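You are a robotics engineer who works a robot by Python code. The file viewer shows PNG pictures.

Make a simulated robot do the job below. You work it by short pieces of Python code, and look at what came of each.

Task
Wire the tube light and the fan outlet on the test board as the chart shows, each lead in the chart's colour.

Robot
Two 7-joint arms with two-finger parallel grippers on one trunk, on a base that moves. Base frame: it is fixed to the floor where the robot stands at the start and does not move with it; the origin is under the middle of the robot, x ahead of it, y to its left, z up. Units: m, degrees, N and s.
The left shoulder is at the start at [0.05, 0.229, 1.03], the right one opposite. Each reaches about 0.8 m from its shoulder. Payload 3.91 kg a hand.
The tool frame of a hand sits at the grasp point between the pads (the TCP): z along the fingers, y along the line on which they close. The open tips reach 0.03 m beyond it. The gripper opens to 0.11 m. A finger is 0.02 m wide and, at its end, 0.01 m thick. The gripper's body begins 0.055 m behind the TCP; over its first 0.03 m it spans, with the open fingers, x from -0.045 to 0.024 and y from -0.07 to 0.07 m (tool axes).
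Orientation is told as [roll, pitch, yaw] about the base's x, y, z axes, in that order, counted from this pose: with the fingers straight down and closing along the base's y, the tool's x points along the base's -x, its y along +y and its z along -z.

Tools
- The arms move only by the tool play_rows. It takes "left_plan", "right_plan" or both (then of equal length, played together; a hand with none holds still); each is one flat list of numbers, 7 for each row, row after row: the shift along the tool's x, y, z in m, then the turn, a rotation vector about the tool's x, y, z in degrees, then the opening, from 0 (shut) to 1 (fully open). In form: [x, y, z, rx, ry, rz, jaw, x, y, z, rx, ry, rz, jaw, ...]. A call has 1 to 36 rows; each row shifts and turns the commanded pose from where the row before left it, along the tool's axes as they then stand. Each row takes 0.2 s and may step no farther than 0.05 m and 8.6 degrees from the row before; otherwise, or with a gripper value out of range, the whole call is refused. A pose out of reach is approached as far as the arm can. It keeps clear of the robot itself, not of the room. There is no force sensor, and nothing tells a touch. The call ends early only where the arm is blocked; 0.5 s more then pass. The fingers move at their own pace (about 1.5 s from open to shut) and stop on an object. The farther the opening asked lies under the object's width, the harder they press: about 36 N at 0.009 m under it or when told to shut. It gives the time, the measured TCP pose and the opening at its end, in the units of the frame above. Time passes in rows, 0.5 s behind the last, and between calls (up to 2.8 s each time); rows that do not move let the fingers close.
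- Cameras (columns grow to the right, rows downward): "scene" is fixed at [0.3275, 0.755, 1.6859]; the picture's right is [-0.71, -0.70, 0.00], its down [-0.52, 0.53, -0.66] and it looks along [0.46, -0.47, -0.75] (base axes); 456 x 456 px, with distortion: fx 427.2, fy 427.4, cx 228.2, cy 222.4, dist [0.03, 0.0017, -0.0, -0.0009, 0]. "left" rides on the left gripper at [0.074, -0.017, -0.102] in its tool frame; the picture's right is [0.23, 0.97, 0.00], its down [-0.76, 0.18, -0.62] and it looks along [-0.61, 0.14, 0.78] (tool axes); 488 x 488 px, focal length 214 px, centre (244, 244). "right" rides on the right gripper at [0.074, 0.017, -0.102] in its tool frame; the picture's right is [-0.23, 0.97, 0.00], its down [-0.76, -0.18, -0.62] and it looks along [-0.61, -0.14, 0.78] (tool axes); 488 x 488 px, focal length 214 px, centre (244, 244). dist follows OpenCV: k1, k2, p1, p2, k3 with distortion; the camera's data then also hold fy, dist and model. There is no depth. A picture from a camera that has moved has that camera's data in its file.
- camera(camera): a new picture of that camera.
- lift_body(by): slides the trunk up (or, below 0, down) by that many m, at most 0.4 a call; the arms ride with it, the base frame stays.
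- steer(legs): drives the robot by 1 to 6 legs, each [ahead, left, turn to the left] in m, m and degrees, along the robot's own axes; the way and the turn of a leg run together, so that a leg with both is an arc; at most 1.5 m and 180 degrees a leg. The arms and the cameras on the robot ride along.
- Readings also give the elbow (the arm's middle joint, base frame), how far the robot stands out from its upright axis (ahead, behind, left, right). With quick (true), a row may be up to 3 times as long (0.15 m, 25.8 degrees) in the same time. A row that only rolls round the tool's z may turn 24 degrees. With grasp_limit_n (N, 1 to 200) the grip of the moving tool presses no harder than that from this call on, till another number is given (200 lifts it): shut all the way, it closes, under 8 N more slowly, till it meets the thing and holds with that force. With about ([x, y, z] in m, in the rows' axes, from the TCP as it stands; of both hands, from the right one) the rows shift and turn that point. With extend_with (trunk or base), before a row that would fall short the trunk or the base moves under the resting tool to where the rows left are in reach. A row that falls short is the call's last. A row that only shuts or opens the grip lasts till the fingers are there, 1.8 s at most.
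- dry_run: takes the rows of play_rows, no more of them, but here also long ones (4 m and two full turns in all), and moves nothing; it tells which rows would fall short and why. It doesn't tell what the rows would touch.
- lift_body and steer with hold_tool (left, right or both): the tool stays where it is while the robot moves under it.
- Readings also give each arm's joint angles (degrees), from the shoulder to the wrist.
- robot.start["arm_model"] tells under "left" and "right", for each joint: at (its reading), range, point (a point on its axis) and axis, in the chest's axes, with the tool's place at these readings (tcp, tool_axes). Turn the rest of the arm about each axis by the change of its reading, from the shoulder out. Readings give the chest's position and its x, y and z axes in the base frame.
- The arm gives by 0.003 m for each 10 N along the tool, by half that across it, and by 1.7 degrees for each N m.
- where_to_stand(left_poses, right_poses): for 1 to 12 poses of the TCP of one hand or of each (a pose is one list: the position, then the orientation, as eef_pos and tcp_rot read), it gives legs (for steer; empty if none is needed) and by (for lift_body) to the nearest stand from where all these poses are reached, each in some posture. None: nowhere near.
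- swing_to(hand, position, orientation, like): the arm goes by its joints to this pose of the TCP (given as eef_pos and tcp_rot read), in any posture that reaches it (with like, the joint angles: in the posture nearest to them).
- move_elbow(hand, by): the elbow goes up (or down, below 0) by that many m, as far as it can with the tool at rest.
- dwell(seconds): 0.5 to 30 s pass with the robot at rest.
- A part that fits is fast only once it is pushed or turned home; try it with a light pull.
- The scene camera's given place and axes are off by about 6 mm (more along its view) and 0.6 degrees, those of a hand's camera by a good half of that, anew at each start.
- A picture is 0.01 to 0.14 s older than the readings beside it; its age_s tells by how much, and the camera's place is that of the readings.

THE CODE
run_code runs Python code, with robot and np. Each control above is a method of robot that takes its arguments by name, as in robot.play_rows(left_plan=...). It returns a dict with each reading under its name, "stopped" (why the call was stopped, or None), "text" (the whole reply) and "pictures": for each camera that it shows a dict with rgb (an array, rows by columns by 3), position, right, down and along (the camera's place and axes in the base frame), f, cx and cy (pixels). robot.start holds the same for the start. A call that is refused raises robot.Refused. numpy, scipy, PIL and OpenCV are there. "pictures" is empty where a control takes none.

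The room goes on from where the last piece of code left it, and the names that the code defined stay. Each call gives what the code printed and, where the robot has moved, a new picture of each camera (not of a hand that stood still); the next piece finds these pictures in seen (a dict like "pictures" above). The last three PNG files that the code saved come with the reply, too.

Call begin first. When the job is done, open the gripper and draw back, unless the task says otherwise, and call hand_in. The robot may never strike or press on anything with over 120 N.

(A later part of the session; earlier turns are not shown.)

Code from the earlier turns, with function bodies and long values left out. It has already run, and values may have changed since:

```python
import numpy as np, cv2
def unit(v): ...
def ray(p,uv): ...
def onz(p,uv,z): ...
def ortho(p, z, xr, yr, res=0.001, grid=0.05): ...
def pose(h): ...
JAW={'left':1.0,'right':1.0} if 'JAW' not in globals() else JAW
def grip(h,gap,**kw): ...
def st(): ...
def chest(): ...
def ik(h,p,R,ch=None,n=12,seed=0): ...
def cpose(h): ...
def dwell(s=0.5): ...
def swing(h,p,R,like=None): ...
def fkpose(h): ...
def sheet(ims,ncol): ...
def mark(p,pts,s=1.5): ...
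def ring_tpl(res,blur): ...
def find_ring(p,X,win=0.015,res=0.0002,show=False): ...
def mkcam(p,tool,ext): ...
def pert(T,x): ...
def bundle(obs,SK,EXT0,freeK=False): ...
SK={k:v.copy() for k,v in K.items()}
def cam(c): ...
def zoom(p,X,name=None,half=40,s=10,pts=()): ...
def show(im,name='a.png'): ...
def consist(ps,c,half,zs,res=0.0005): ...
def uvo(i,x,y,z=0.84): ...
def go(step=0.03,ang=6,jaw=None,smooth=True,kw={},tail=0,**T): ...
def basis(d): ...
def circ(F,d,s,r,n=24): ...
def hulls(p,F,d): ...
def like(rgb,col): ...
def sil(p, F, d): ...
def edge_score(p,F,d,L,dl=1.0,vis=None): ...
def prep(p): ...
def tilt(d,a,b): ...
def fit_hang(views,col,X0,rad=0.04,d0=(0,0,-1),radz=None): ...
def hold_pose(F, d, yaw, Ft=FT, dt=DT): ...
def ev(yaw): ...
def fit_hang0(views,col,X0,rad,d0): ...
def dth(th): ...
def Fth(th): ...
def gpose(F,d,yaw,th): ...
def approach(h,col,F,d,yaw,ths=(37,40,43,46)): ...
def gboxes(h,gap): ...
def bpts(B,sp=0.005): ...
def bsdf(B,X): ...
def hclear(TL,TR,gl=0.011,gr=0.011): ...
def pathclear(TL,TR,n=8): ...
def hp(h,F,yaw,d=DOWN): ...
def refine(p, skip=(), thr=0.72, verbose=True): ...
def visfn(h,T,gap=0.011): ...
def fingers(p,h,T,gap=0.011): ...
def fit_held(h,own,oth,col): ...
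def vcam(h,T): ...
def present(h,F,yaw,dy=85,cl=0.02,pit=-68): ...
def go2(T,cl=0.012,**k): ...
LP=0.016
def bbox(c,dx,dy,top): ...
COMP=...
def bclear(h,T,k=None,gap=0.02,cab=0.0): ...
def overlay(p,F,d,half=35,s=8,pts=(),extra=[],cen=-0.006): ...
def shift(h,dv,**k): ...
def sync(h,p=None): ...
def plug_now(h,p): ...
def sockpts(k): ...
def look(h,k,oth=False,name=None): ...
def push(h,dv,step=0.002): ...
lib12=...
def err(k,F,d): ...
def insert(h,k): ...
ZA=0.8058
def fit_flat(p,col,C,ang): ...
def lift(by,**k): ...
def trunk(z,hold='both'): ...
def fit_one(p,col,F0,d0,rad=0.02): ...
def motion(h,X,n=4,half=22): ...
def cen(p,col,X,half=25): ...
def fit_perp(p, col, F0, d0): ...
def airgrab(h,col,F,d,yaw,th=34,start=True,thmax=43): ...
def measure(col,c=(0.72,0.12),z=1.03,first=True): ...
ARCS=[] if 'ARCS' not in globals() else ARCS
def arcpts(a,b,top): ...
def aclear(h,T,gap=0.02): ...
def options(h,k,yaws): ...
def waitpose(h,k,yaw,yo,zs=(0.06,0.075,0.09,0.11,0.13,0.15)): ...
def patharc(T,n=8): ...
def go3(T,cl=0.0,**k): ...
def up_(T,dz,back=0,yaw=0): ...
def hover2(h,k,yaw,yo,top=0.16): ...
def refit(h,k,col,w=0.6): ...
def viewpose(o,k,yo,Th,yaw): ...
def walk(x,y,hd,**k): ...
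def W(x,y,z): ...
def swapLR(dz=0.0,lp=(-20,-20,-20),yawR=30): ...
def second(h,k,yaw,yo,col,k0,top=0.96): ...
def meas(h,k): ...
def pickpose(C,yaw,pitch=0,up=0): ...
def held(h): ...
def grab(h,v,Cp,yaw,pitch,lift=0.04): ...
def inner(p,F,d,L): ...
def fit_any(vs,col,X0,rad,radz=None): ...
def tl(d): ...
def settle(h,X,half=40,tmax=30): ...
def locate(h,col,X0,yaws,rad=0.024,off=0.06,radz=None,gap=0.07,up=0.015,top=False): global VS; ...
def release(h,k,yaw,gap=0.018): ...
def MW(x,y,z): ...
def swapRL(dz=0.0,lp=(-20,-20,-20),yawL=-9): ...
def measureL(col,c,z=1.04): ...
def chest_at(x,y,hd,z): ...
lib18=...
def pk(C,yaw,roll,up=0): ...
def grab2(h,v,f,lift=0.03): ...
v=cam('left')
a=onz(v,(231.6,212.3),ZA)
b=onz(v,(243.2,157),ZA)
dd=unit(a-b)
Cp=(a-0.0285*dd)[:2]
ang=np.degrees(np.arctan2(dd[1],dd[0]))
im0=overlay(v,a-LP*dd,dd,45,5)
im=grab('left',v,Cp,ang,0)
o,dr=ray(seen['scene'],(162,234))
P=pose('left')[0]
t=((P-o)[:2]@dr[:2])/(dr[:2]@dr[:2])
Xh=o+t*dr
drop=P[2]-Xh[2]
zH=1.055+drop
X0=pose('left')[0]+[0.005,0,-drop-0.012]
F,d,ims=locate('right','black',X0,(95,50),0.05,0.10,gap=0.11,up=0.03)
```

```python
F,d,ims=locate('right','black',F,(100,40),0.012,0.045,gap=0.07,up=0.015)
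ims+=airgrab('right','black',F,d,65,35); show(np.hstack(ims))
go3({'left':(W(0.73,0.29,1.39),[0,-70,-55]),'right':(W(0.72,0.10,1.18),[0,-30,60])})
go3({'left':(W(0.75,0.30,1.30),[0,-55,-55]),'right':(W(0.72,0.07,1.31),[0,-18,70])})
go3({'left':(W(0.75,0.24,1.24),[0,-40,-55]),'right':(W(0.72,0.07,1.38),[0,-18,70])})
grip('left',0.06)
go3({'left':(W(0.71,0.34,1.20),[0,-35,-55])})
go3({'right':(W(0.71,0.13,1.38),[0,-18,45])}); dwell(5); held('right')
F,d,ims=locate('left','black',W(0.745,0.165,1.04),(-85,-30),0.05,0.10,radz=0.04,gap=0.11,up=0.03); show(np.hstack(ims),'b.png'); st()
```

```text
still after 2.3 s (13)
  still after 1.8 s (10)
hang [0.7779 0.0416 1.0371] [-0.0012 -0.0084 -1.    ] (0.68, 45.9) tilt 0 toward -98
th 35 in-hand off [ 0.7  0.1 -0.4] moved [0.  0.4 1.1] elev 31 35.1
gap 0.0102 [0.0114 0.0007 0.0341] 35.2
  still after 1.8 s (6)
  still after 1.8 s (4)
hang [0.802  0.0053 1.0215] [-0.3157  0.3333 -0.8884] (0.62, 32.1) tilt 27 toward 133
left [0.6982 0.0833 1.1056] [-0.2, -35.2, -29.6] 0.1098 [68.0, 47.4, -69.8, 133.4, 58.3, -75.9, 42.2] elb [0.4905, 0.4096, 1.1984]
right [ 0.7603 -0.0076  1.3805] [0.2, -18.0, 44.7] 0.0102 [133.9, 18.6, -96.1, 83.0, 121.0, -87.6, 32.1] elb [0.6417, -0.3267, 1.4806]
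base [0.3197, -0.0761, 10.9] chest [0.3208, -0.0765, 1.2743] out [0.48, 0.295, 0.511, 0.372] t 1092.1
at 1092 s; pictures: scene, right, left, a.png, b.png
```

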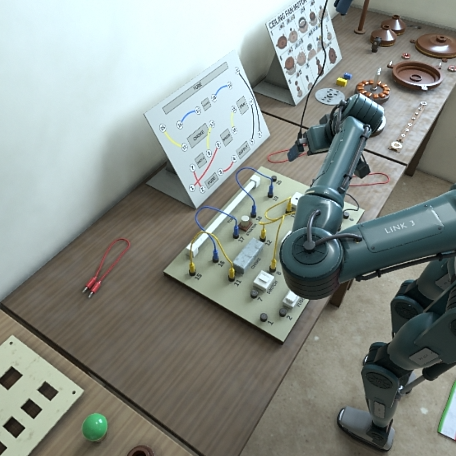

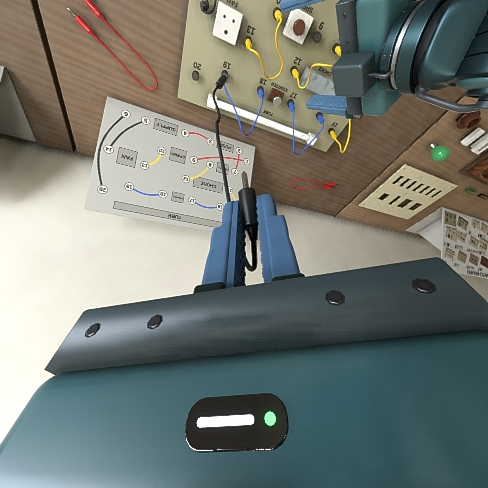

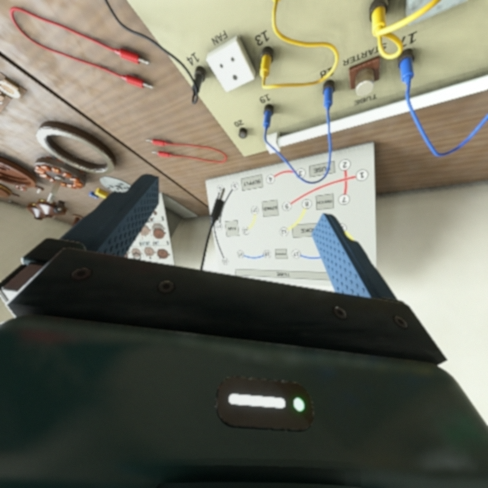

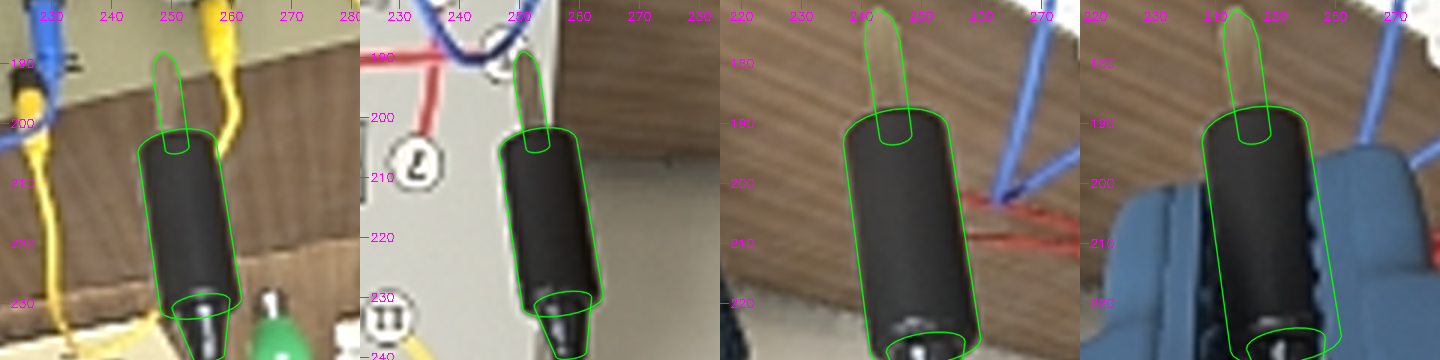

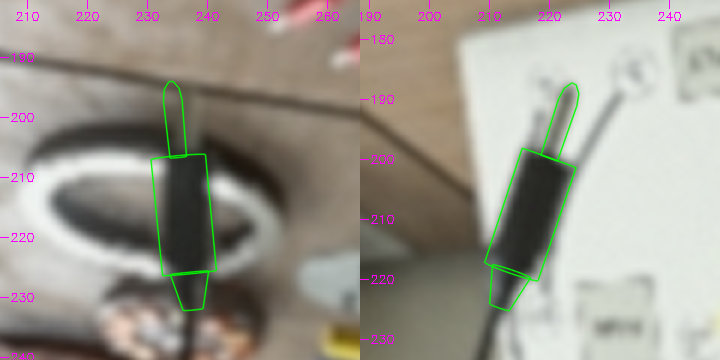

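```python
Pold,Rold=cpose('right')
go3({'right':(W(0.72,0.19,1.39),[0,-14,-50]),'left':(W(0.67,0.27,1.12),[0,-35,-40])},ang=5); dwell(4)
Pn,Rn=cpose('right'); X0=Pn+Rn@Rold.T@(F-Pold); print(X0,tl(Rn@Rold.T@d))
F,d,ims=locate('left','black',X0,(-80,-15),0.03,0.07,gap=0.11,up=0.03)
F,d,ims2=locate('left','black',F,(-80,-15),0.012,0.05,gap=0.07,up=0.025); show(np.hstack(ims+ims2)); st()
```

```text
[0.7622 0.0289 1.0296] tilt 27 toward 46
  still after 1.8 s (7)
  still after 1.8 s (2)
hang [0.7975 0.0067 1.0279] [ 0.3388  0.174  -0.9246] (0.58, 33.8) tilt 22 toward 27
  still after 1.8 s (11)
  still after 1.8 s (7)
hang [0.798  0.0065 1.0285] [ 0.3005  0.1881 -0.935 ] (0.71, 34.3) tilt 21 toward 32
left [0.7378 0.0215 1.0865] [0.1, -35.4, -14.9] 0.0699 [69.9, 28.3, -76.4, 123.1, 45.2, -86.7, 62.8] elb [0.5653, 0.3359, 1.1811]
right [0.7714 0.0526 1.3907] [0.3, -14.1, -50.0] 0.0102 [137.0, -13.4, -113.5, 42.2, 131.1, -108.9, 109.5] elb [0.5998, -0.1633, 1.4871]
base [0.3197, -0.0761, 10.9] chest [0.3211, -0.0756, 1.2744] out [0.519, 0.295, 0.421, 0.295] t 1117.3
at 1117 s; pictures: scene, right, left, a.png
```

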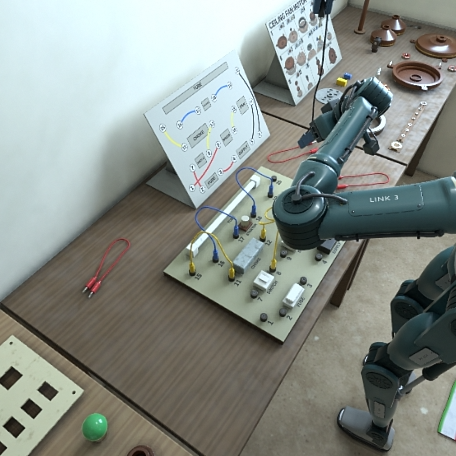

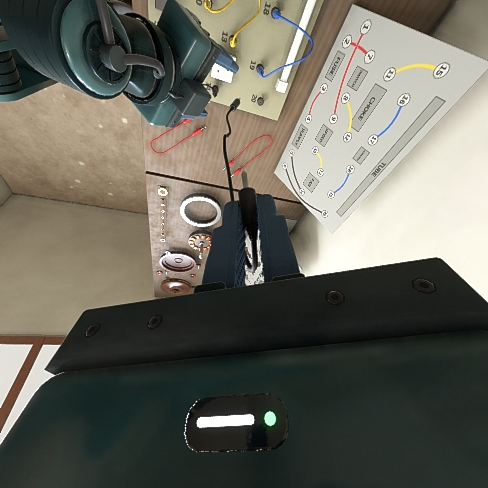

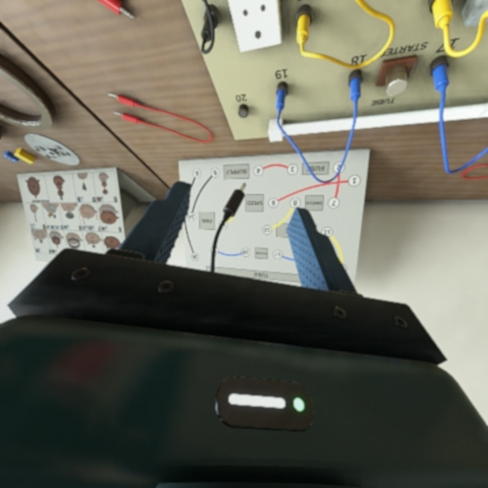

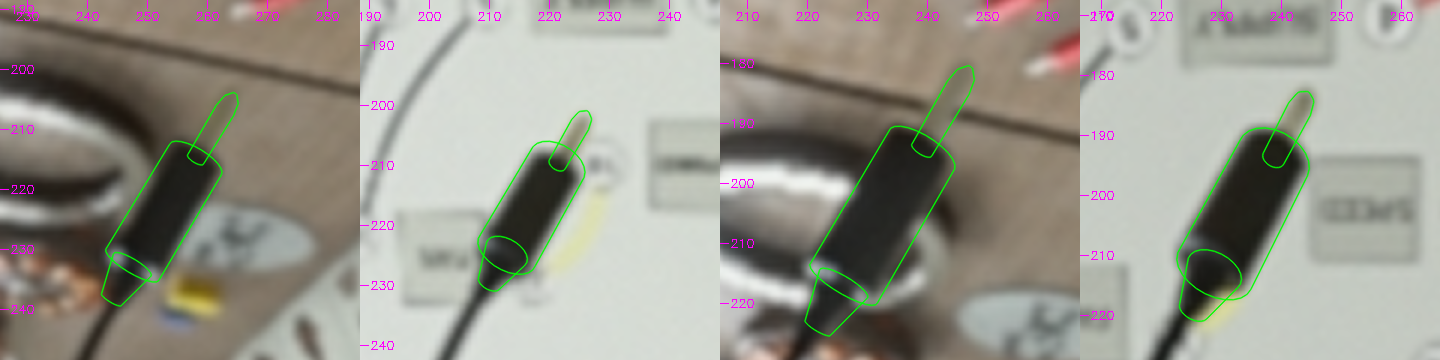

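```python
ims=airgrab('left','black',F,d,-25,32); show(np.hstack(ims))
go3({'right':(W(0.72,0.10,1.34),[0,-18,20])})
ims=measure('black',W(0.70,0.12,0),1.08); show(np.hstack(ims),'b.png'); st()
options('left',6,(-30,-10,10,30)); options('right',20,(50,70,90,110))
```

```text
th 32 in-hand off [-0.6 -0.2 -0.5] moved [-0.1 -0.2 -0.4] elev 20 33.3
gap 0.0103 [ 0.0098 -0.0006  0.0342] 31.8
held left [ 0.0108 -0.0008  0.0337] th 32.6 change [ 0.96 -0.17 -0.49  0.41] score 29.5
held right [0.012  0.0004 0.033 ] th 34.7 change [ 0.65 -0.33 -1.14 -0.22] score 32.6
left [0.7435 0.068  1.1438] [0.2, -32.6, -31.9] 0.0102 [80.9, 40.7, -74.3, 121.7, 69.6, -75.7, 37.6] elb [0.5319, 0.3918, 1.2426]
right [ 0.7531 -0.1043  1.1449] [0.3, -35.0, 52.7] 0.0102 [120.3, 50.3, -118.6, 130.1, 77.8, -46.4, 43.8] elb [0.6416, -0.4794, 1.3756]
base [0.3197, -0.0761, 10.9] chest [0.3209, -0.0753, 1.277] out [0.473, 0.295, 0.482, 0.525] t 1136.9
left 6 yaw -30 clear 11, arcs 14 (31.0, array([ 35.,  24., -87., 113.,  11., -69.,  51.]))
left 6 yaw -10 clear 15, arcs 19 (33.0, array([ 32.,  18., -88., 111.,   2., -82.,  70.]))
left 6 yaw 10 clear 15, arcs 24 (20.0, array([ 30.,  11., -87., 106.,  -2., -95.,  86.]))
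left 6 yaw 30 clear 15, arcs 28 (10.0, array([  30.,    3.,  -86.,   98.,   -2., -105.,  102.]))
right 20 yaw 50 clear 15, arcs 40 (49.0, array([ 58.,  26., -89.,  75.,  51., -38.,  23.]))
right 20 yaw 70 clear 15, arcs 40 (48.0, array([ 58.,  25., -85.,  68.,  79., -38., -22.]))
right 20 yaw 90 clear 15, arcs 49 (43.0, array([ 56.,  20., -75.,  55.,  93., -52., -59.]))
right 20 yaw 110 clear 15, arcs 55 (31.0, array([ 59.,  10., -68.,  33.,  97., -68., -90.]))
at 1137 s; pictures: scene, right, left, a.png, b.png
```

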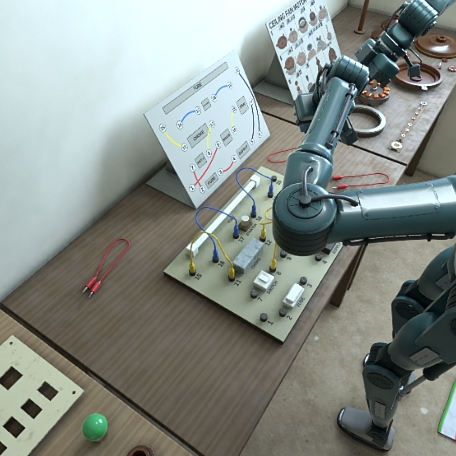

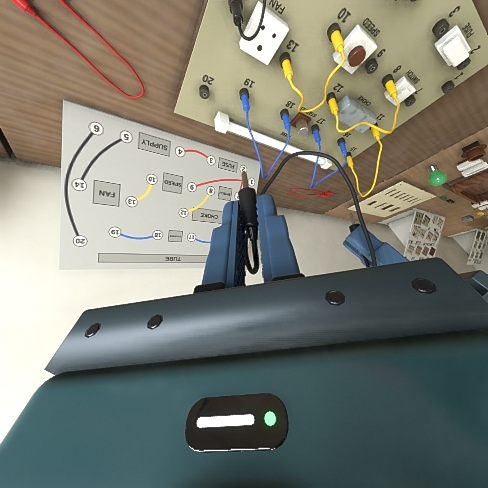

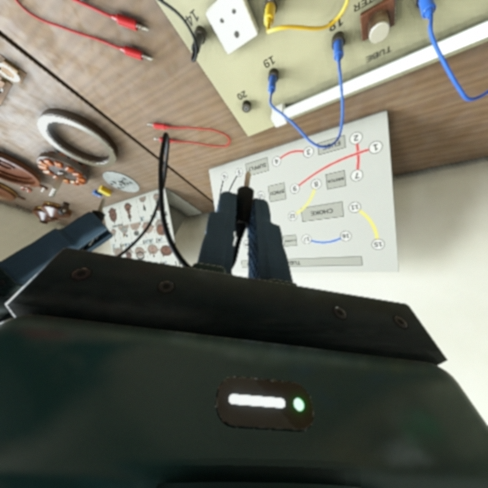

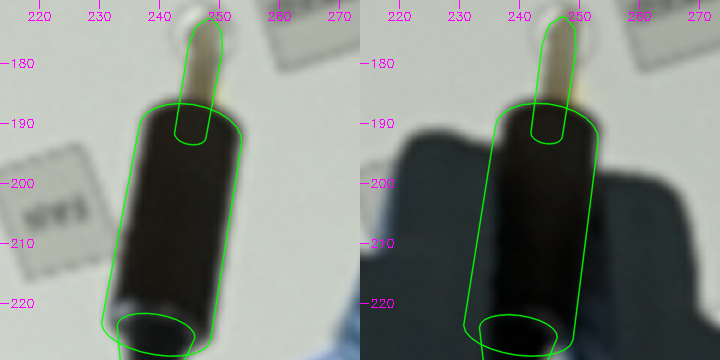

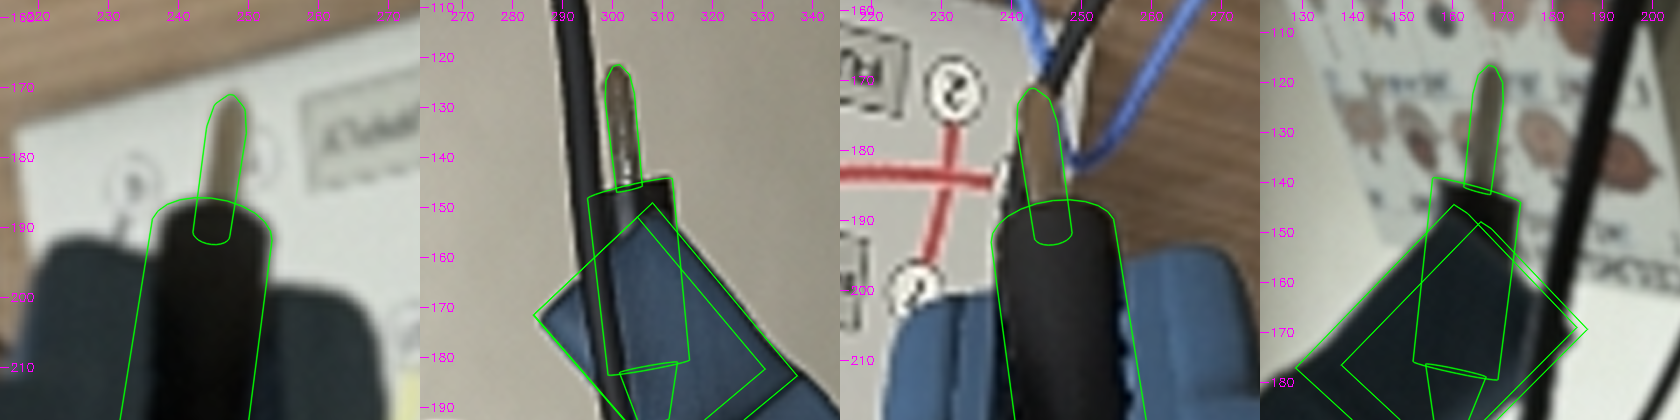

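```python
k=20; Th=hp('right',SK[k]+[0,0,0.025],80); To=hp('left',SK[6]+[0.04,0.01,0.17],-15)
go3({'right':up_(Th,0.2,0.04,80),'left':up_(To,0.08)})
go3({'right':up_(Th,0.03),'left':To},step=0.02); go3({'right':Th},step=0.012)
p,F,d,ims=look('right',k); show(np.hstack(ims)); st()
```

```text
tip-socket mm [-0.27  0.73  8.33] F height 24.33 d [ 0.002  0.004 -1.   ] tool-cmd [-0.4  0.5 -0.7] gap 0.0102
left [ 0.6812 -0.0361  1.0341] [-0.2, -32.8, -15.1] 0.0102 [72.9, 18.5, -92.3, 125.2, 40.1, -87.4, 80.4] elb [0.5951, 0.2904, 1.1884]
right [ 0.8872 -0.0316  0.8902] [0.0, -35.0, 80.0] 0.0102 [75.0, 24.4, -110.0, 67.1, 112.8, -30.6, -41.9] elb [0.7077, -0.3486, 1.1904]
base [0.3197, -0.0761, 10.9] chest [0.3206, -0.0757, 1.273] out [0.611, 0.295, 0.365, 0.412] t 1142.6
at 1143 s; pictures: scene, right, left, a.png
```

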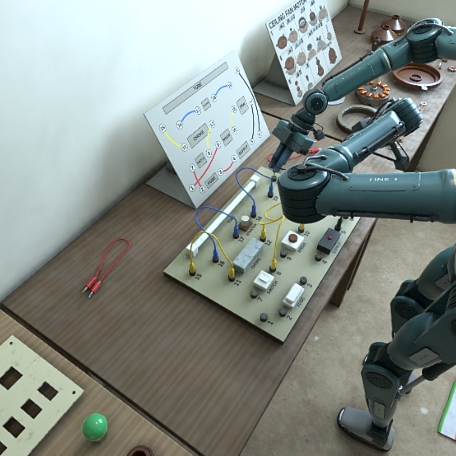

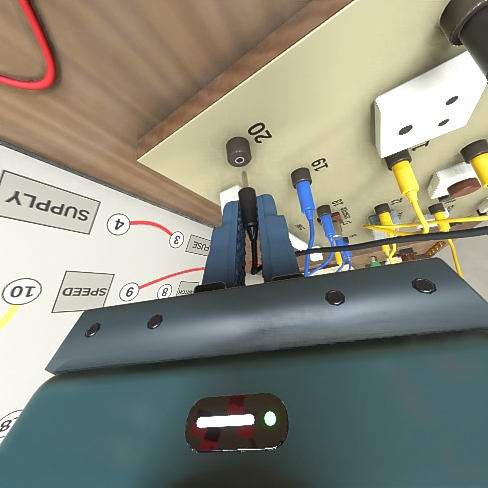

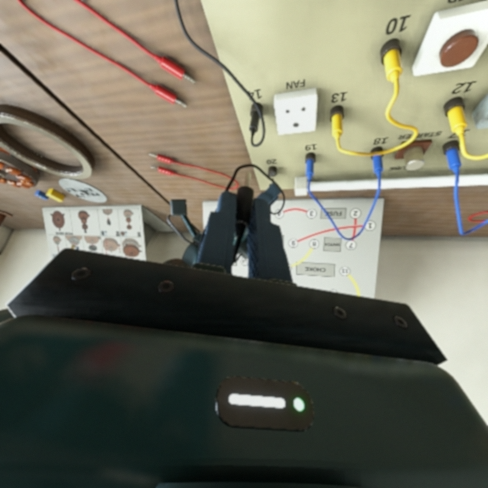

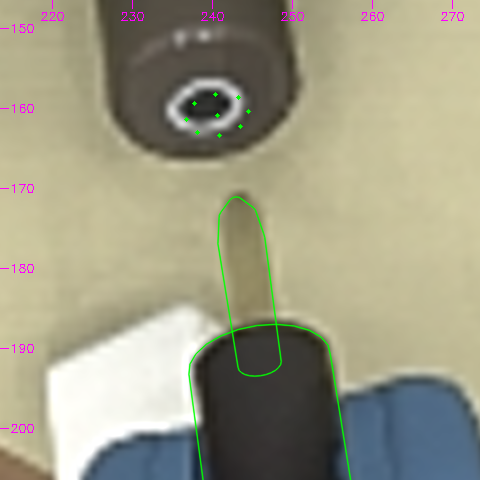

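```python
ims=insert('right',20); show(np.hstack(ims))
release('right',20,80)
go3({'right':([0.84,-0.15,0.99],[0,-35,85])})
go3({'right':([0.73,-0.19,0.97],[0,-38,88])})
k=6; Th=hp('left',SK[k]+[0,0,0.025],5)
go3({'left':up_(Th,0.05,-0.01,5)},step=0.02); go3({'left':Th},step=0.008)
p,F,d,ims=look('left',k,True); show(np.hstack(ims),'b.png'); st()
```

```text
align [ 0.45 -0.24  3.01] [20]
  enter [ 0.65 -1.36 -4.27] give -0.3
  mid [ 0.43 -1.29 -9.28] give 2.7
  seat height 0.08 give 5.1
  pull: height 0.31 give -1.0 gap 0.0102
  tip-socket mm [ 1.04 -0.01  8.45] F height 24.45 d [-0.001  0.001 -1.   ] tool-cmd [ 1.1 -0.  -0.5] gap 0.0106
left [ 0.6414 -0.049   0.8894] [0.1, -32.6, 4.9] 0.0106 [54.9, 9.7, -106.6, 111.1, 17.8, -92.0, 103.9] elb [0.5663, 0.2366, 1.0921]
right [ 0.7297 -0.1878  0.9687] [-0.2, -38.2, 87.9] 0.0184 [86.6, 67.5, -118.0, 118.1, 99.9, -30.3, -41.4] elb [0.5972, -0.5407, 1.257]
base [0.3197, -0.0761, 10.9] chest [0.3199, -0.076, 1.2741] out [0.43, 0.295, 0.323, 0.577] t 1161.1
at 1161 s; pictures: scene, right, left, a.png, b.png
```

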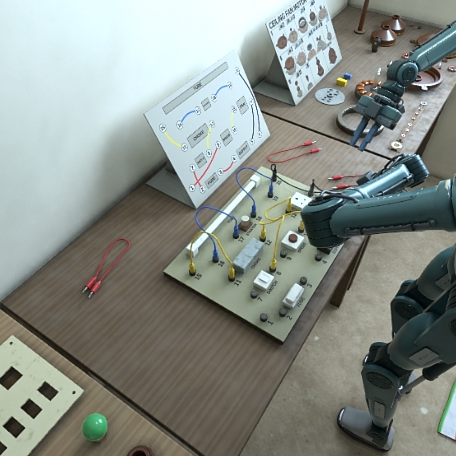

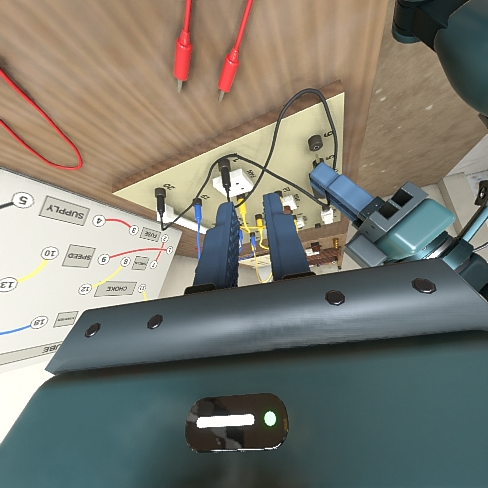

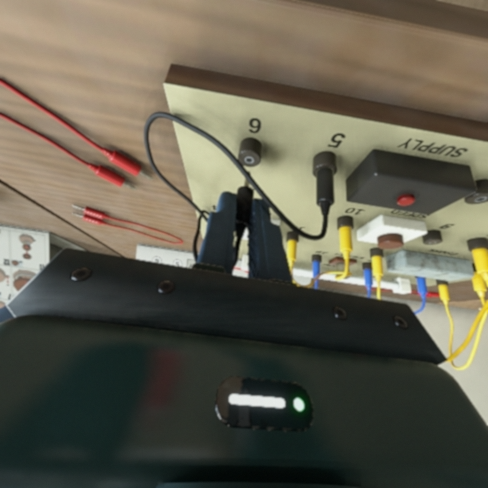

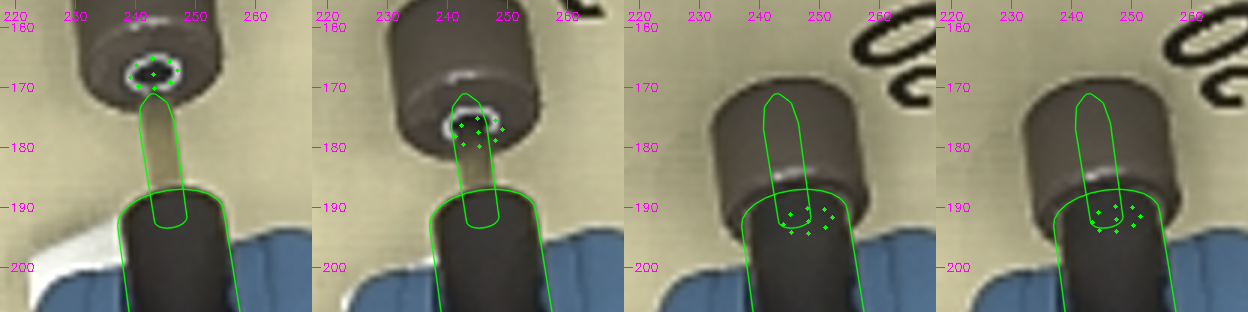

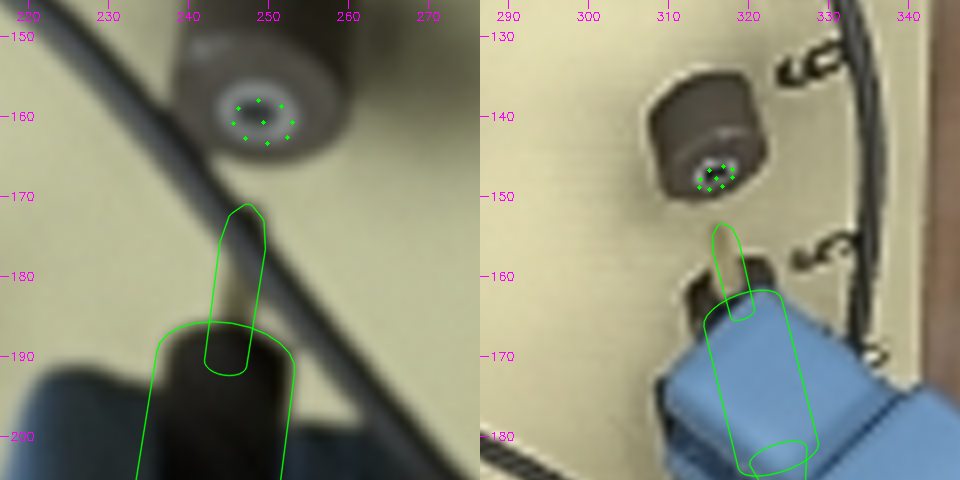

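```python
src=lib12[lib12.index('def insert'):]
src=src.replace("e=err(k,F,d); print('  align',(e*1000).round(2),list(p['rings']))","e=err(k,F,d); print('  align',(e*1000).round(2),list(p['rings'])); e[:2]*=(1 if p['rings'] else 0.25)")
lib18+=src; open('lib18.py','w').write(lib18); exec(src)
ims=insert('left',6); show(np.hstack(ims)); vr=cam('right'); zoom(vr,SK[6]+[0,0,0.01],'b.png',50,7)
```

```text
align [ 0.15 -1.33  1.8 ] []
  enter [ 0.37 -0.66 -3.01] give 1.0
  mid [-0.27 -1.2  -9.78] give 2.2
  seat height -0.32 give 4.7
  pull: height -0.2 give -1.1 gap 0.0106
at 1170 s; pictures: scene, left, a.png, b.png
```

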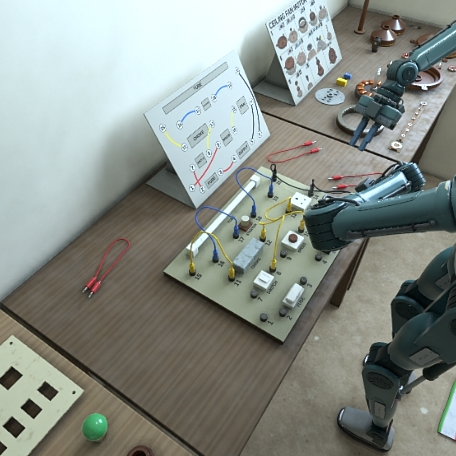

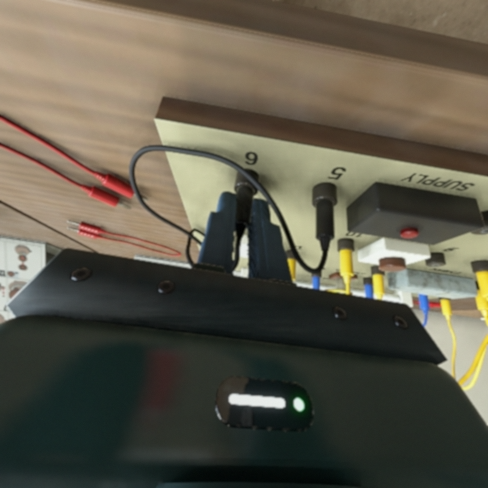

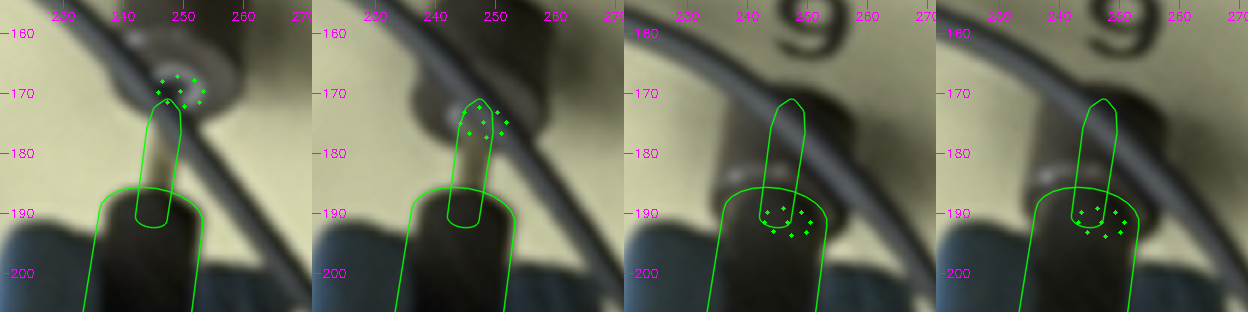

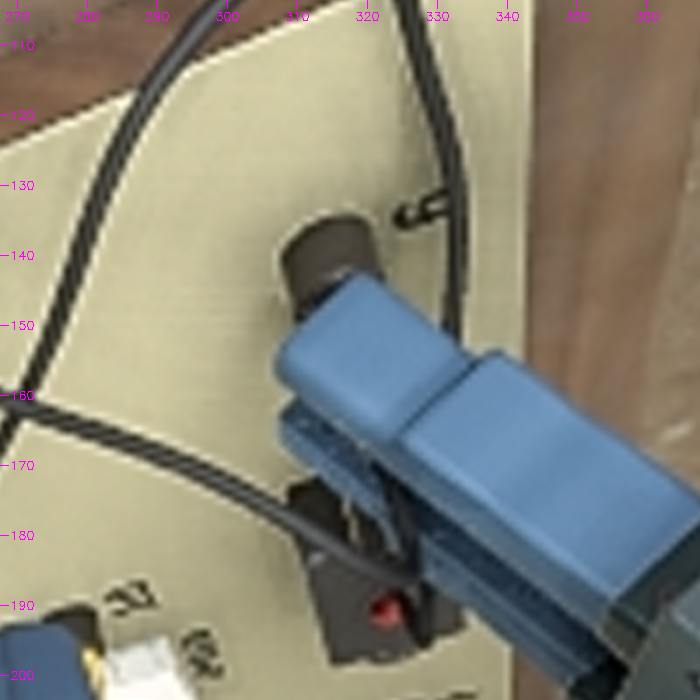

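```python
release('left',6,5); ARCS.append((6,20,0.91))
go3({'left':([0.63,-0.02,1.03],[0,-20,-10])}); go3({'left':([0.68,0.17,1.10],[0,-20,-20])})
JAW['right']=1.0
go3({'right':([0.80,-0.22,1.02],[0,0,20])}); dwell(1.0); vR=cam('right')
show(ortho(vR,0.8035,(0.62,1.02),(-0.36,0.0),0.0004,0.05))
def plen(px,x1,y1,res): 
    P=np.array(px)*res; return np.linalg.norm(np.diff(P,axis=0),axis=1).sum()
print('red A',plen([(332,437),(470,365),(630,285),(700,263),(760,275),(790,320),(775,375),(735,400),(600,432),(480,472),(350,518)],0,0,0.0003))
print('red B',plen([(466,563),(380,528),(310,492),(240,470),(210,480),(198,510),(215,545),(265,577),(350,607),(434,634)],0,0,0.0005))
```

```text
red A 0.309148563074175
red B 0.29275919792252025
at 1180 s; pictures: scene, right, left, a.png
```

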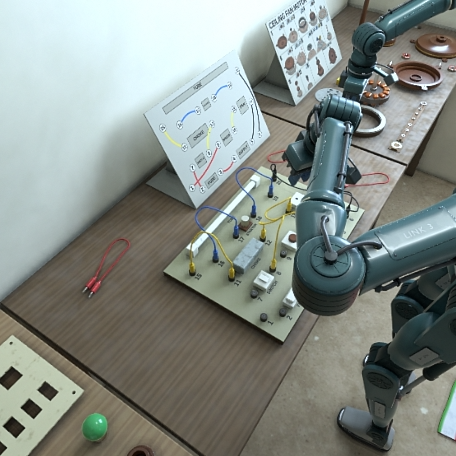

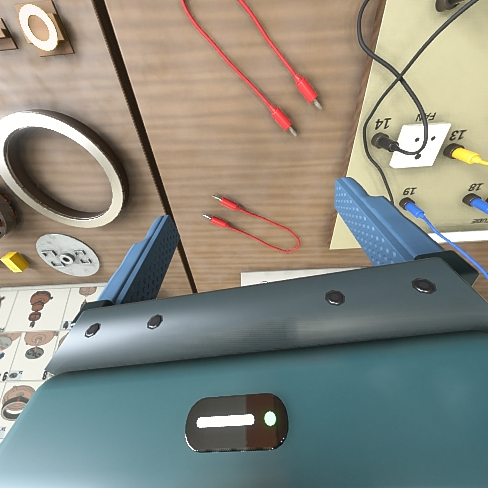

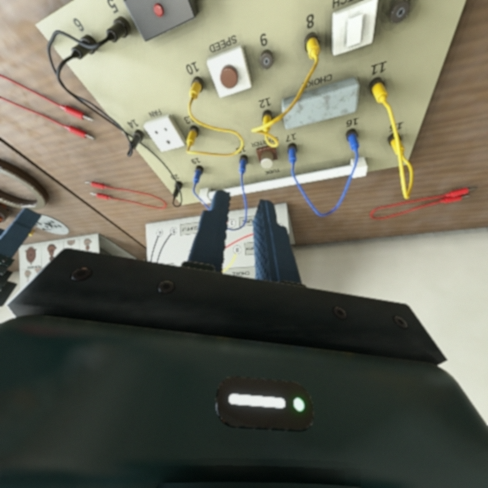

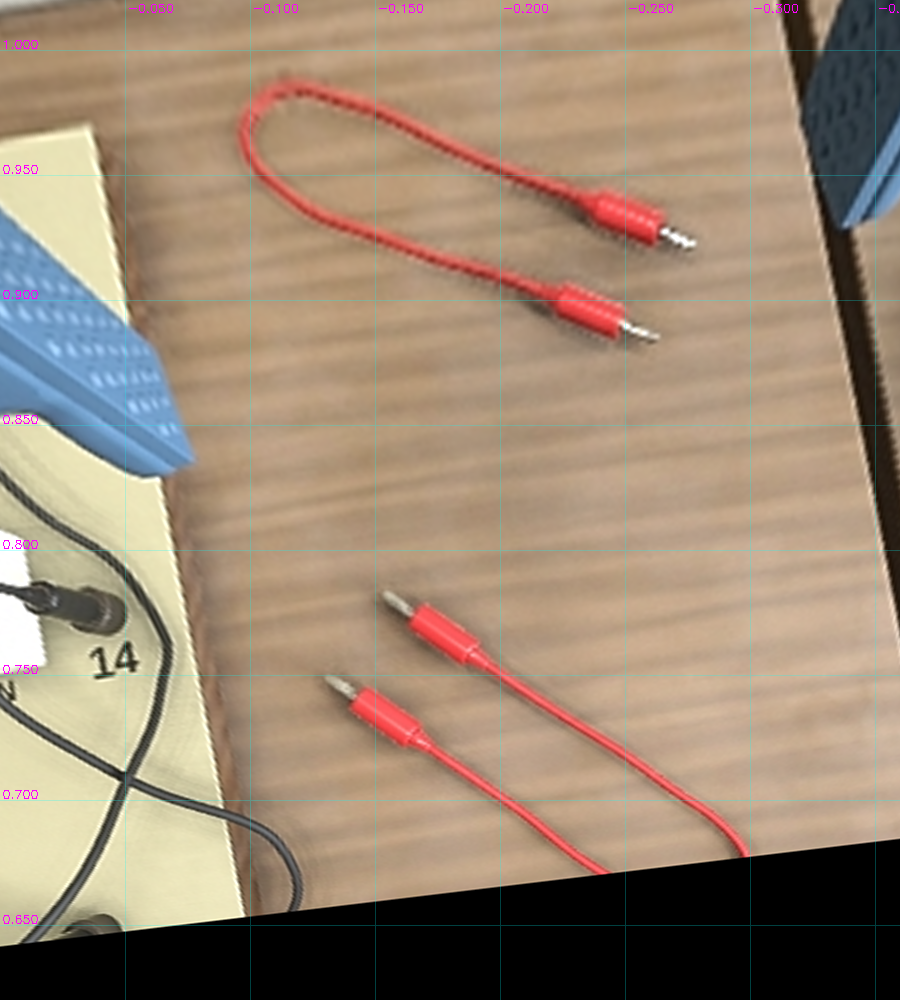

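```python
trunk(1.20)
Cp,ang=np.array([0.7662,-0.1775]),55
JAW['right']=0.026/0.11
go3({'right':pickpose(Cp,ang,0,0.14)}); go3({'right':pickpose(Cp,ang,0,0.045)}); dwell(0.5)
v=cam('right'); Cp,ang,im=fit_flat(v,'red',Cp,ang)
im2=grab('right',v,Cp,ang,0); show(np.hstack([im[:450],im2]))
go3({'right':([0.76,-0.20,1.03],[0,-35,55])},step=0.02); held('right')
trunk(1.275)
go3({'right':([0.78,-0.22,1.22],[0,-60,50])},step=0.02); held('right')
go3({'right':([0.78,-0.18,1.39],[0,-72,55])},step=0.02); held('right'); st()
```

```text
flat [ 0.7662 -0.1774  0.8058] 55.1 27.9
gap 0.0106
gap 0.0106
left [0.681  0.1699 1.0997] [0.1, -20.3, -19.8] 0.0186 [74.7, 57.5, -72.3, 130.2, 73.5, -83.4, 40.3] elb [0.4529, 0.4386, 1.2327]
right [ 0.7798 -0.1795  1.3911] [0.2, -72.2, 54.9] 0.0106 [122.7, 76.8, -87.7, 124.9, 103.5, -41.7, 13.3] elb [0.5429, -0.5691, 1.3289]
base [0.3197, -0.0761, 10.9] chest [0.3214, -0.076, 1.2759] out [0.464, 0.295, 0.544, 0.589] t 1199.0
at 1199 s; pictures: scene, right, a.png
```

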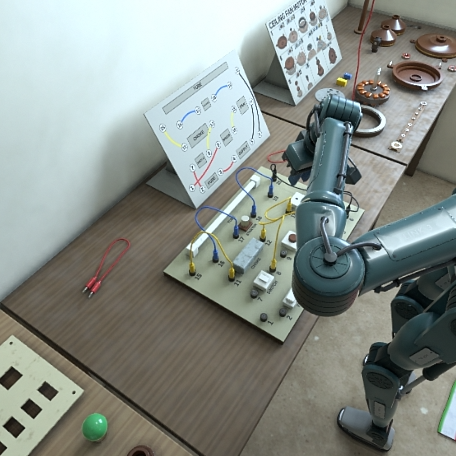

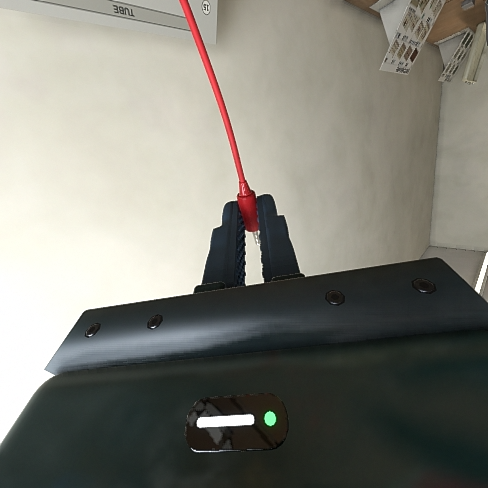

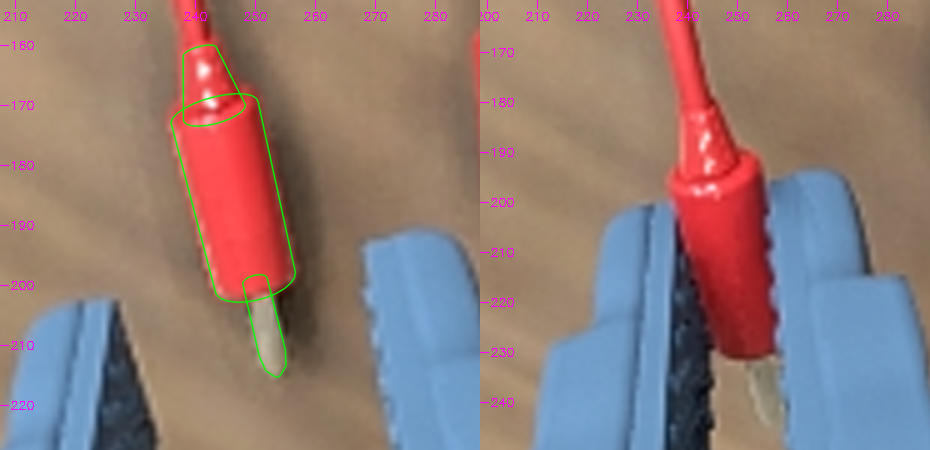

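```python
go3({'right':(MW(0.72,0.18,1.39),[0,-72,71]),'left':(MW(0.68,-0.10,1.11),[0,-30,-39])},step=0.02)
walk(0.25,-0.07,10.5); walk(0.19,0.24,10.5); held('right'); dwell(3)
X0=pose('right')[0]+[0.0,0.0,-0.335]
F,d,ims=locate('left','red',X0,(-74,-29),0.05,0.10,gap=0.11,up=0.03)
F,d,ims2=locate('left','red',F,(-80,-15),0.012,0.045,gap=0.07,up=0.015); show(np.hstack(ims+ims2)); st()
```

```text
base [0.2469, -0.0675, 10.9] edge distance 0.334 
base [0.1936, 0.2395, 10.7] edge distance 0.329 
  still after 1.8 s (7)
  still after 1.8 s (4)
hang [0.6505 0.2946 1.0358] [ 0.0408 -0.0481 -0.998 ] (0.65, 36.5) tilt 4 toward -50
  still after 1.8 s (8)
  still after 1.8 s (6)
hang [0.6502 0.295  1.0349] [ 0.0152 -0.0079 -0.9999] (0.68, 35.2) tilt 1 toward -28
left [0.5961 0.3093 1.086 ] [0.0, -35.0, -15.2] 0.0698 [72.6, 24.1, -80.8, 123.8, 44.8, -88.0, 68.8] elb [0.4551, 0.6316, 1.1927]
right [0.6546 0.2879 1.3909] [-0.8, -72.1, 72.1] 0.0106 [117.5, 50.4, -89.1, 113.8, 104.5, -31.1, 10.9] elb [0.5181, -0.1653, 1.3744]
base [0.1936, 0.2393, 10.7] chest [0.1946, 0.2375, 1.2766] out [0.49, 0.295, 0.396, 0.515] t 1225.4
at 1225 s; pictures: scene, right, left, a.png
```

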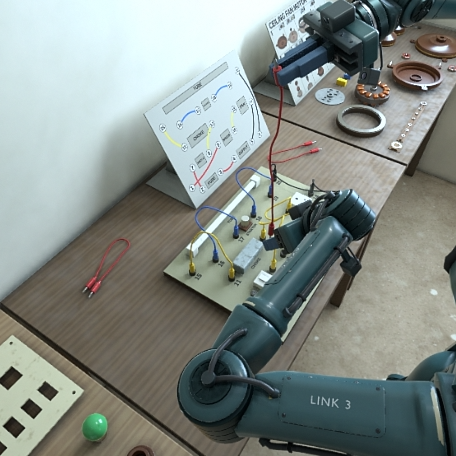

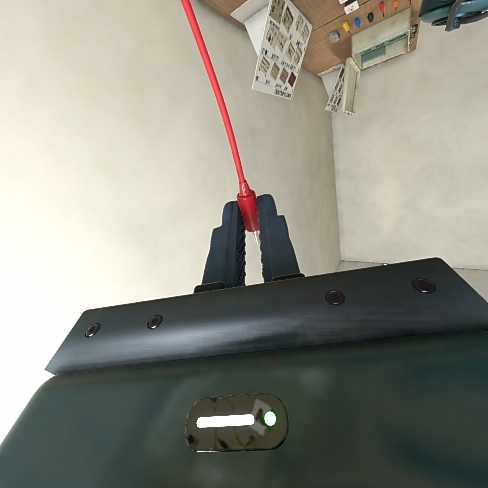

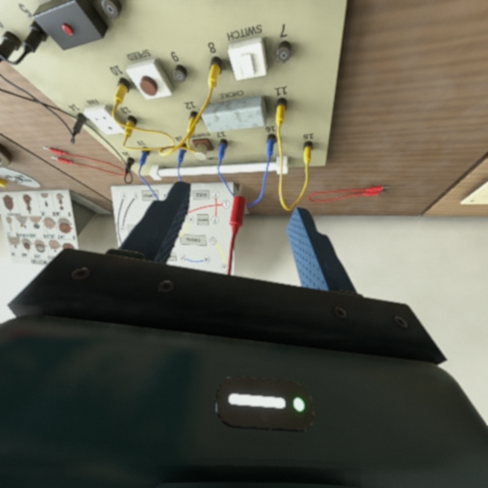

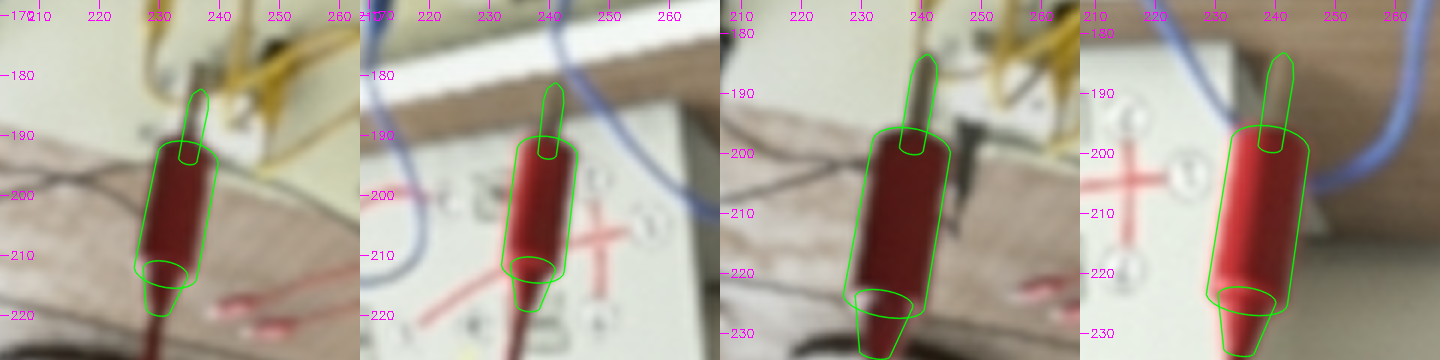

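```python
ims=airgrab('left','red',F,d,-40,34); show(np.hstack(ims))
swapRL(0.065,(-65,-50,-38),-19); held('left'); dwell(2)
F,d,ims=locate('right','red',MW(0.745,0.165,1.05),(106,56),0.05,0.10,radz=0.04,gap=0.11,up=0.03); show(np.hstack(ims),'b.png'); st()
```

```text
th 34 in-hand off [-0.9  1.4 -0.4] moved [1.1 0.9 0.6] elev 31 29.4
gap 0.0105 [ 0.0097 -0.0006  0.0342] 34.0
  still after 2.3 s (11)
  still after 1.8 s (6)
hang [0.6928 0.2911 1.0537] [ 0.4147 -0.0755 -0.9068] (0.78, 43.6) tilt 25 toward -10
left [0.6316 0.324  1.3452] [-0.1, -11.8, -18.8] 0.0105 [117.2, 13.8, -78.1, 80.8, 106.3, -102.2, 42.5] elb [0.4559, 0.5757, 1.4177]
right [0.6136 0.2189 1.1148] [-0.1, -34.9, 56.2] 0.1094 [105.0, 51.7, -106.9, 131.9, 70.1, -52.3, 43.1] elb [0.5306, -0.1675, 1.322]
base [0.1936, 0.2393, 10.7] chest [0.1949, 0.2386, 1.2726] out [0.484, 0.295, 0.349, 0.525] t 1252.5
at 1253 s; pictures: scene, right, left, a.png, b.png
```

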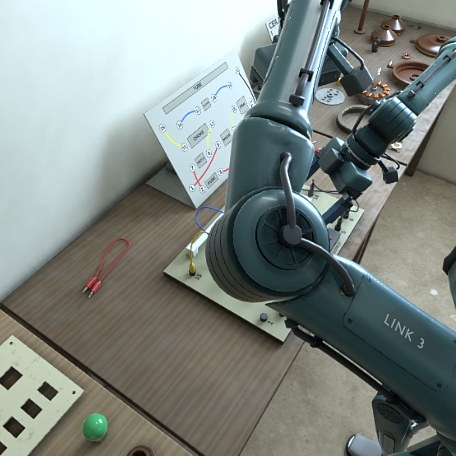

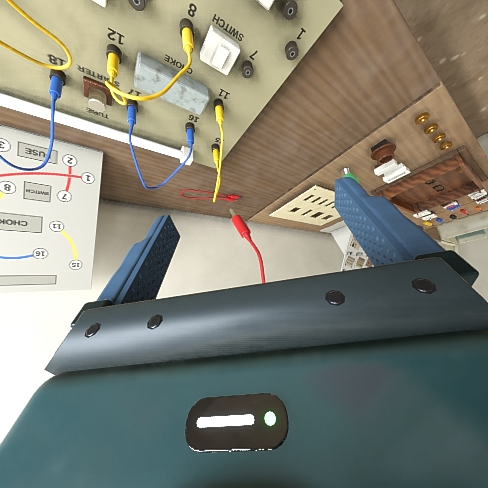

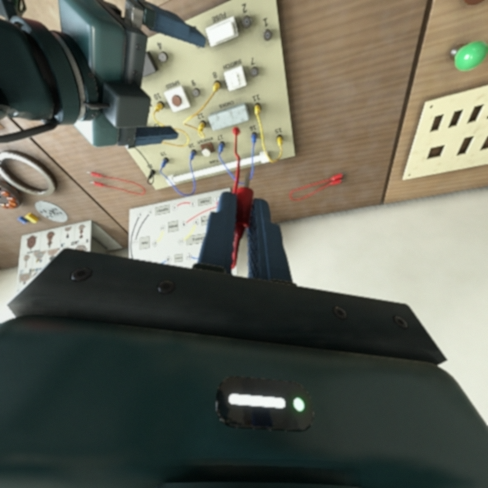

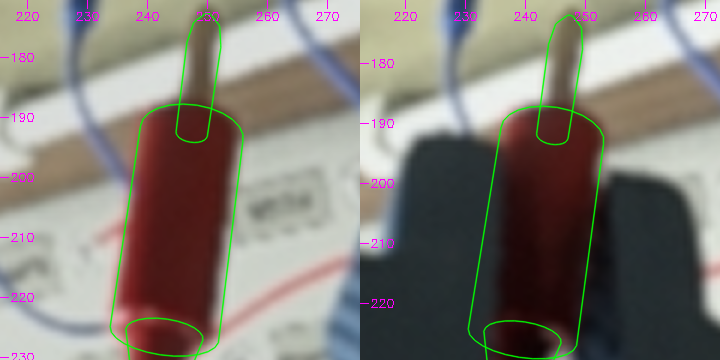

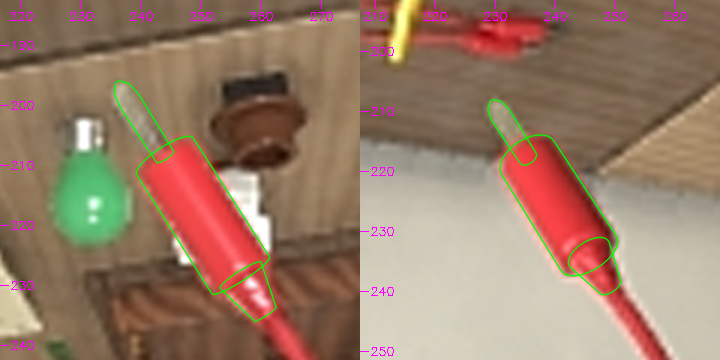

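```python
COMP[0]=bbox((0.5906,0.257),.032,.061,.843); COMP[2]=bbox((0.6685,0.2745),.042,.043,.842)
F,d,ims=locate('right','red',F,(105,40),0.012,0.05,gap=0.07,up=0.02)
ims+=airgrab('right','red',F,d,50,31); show(np.hstack(ims))
ims=measureL('red',W(0.70,0.14,0),1.07); show(np.hstack(ims),'b.png'); st()
options('left',7,(-80,-60,-40,-20,0)); options('right',2,(0,10,30,50,70))
```

```text
still after 1.8 s (10)
  still after 1.8 s (9)
hang [0.6929 0.2917 1.0532] [ 0.4261 -0.0656 -0.9023] (0.78, 39.5) tilt 26 toward -9
th 31 in-hand off [-1.4  0.   0.3] moved [-0.3  0.2 -0.5] elev 17 43.6
gap 0.0103 [0.0089 0.0007 0.035 ] 30.6
held left [ 0.01   -0.0012  0.0351] th 34.9 change [ 0.34 -0.64  0.92  0.45] score 33.1
held right [0.0096 0.0006 0.0345] th 31.0 change [ 0.74 -0.11 -0.53  0.15] score 22.4
left [0.6143 0.4061 1.1351] [0.3, -34.8, -32.2] 0.0105 [91.2, 47.8, -88.0, 124.0, 71.5, -63.5, 37.9] elb [0.3794, 0.7279, 1.2798]
right [0.6282 0.2292 1.1347] [0.0, -30.9, 52.9] 0.0103 [116.8, 44.1, -115.0, 126.2, 80.4, -50.4, 44.7] elb [0.5343, -0.1381, 1.3745]
base [0.1936, 0.2393, 10.7] chest [0.1958, 0.2385, 1.2748] out [0.473, 0.295, 0.505, 0.5] t 1277.5
left 7 yaw -80 clear 10, arcs 26 (46.0, array([ 53.,  23., -80.,  75.,  85., -51., -50.]))
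left 7 yaw -60 clear 6, arcs 48 (50.0, array([ 53.,  27., -85.,  85.,  66., -42., -14.]))
left 7 yaw -40 clear 4, arcs 50 (50.0, array([ 50.,  27., -85.,  92.,  40., -46.,  24.]))
left 7 yaw -20 clear 3, arcs 55 (46.0, array([ 48.,  23., -85.,  95.,  23., -57.,  52.]))
left 7 yaw 0 clear 3, arcs 51 (40.0, array([ 46.,  17., -85.,  93.,  14., -71.,  73.]))
right 2 yaw 0 clear -0, arcs 102 (23.0, array([ 48.,  13., -95., 101.,  17., -92., 103.]))
right 2 yaw 10 clear 1, arcs 101 (29.0, array([ 47.,  17., -94., 104.,  15., -86.,  94.]))
right 2 yaw 30 clear 0, arcs 81 (36.0, array([ 47.,  24., -93., 108.,  16., -74.,  75.]))
right 2 yaw 50 clear 2, arcs 64 (36.0, array([ 49.,  29., -93., 108.,  24., -60.,  53.]))
right 2 yaw 70 clear 4, arcs 51 (38.0, array([ 52.,  32., -94., 106.,  39., -48.,  26.]))
at 1278 s; pictures: scene, right, left, a.png, b.png
```

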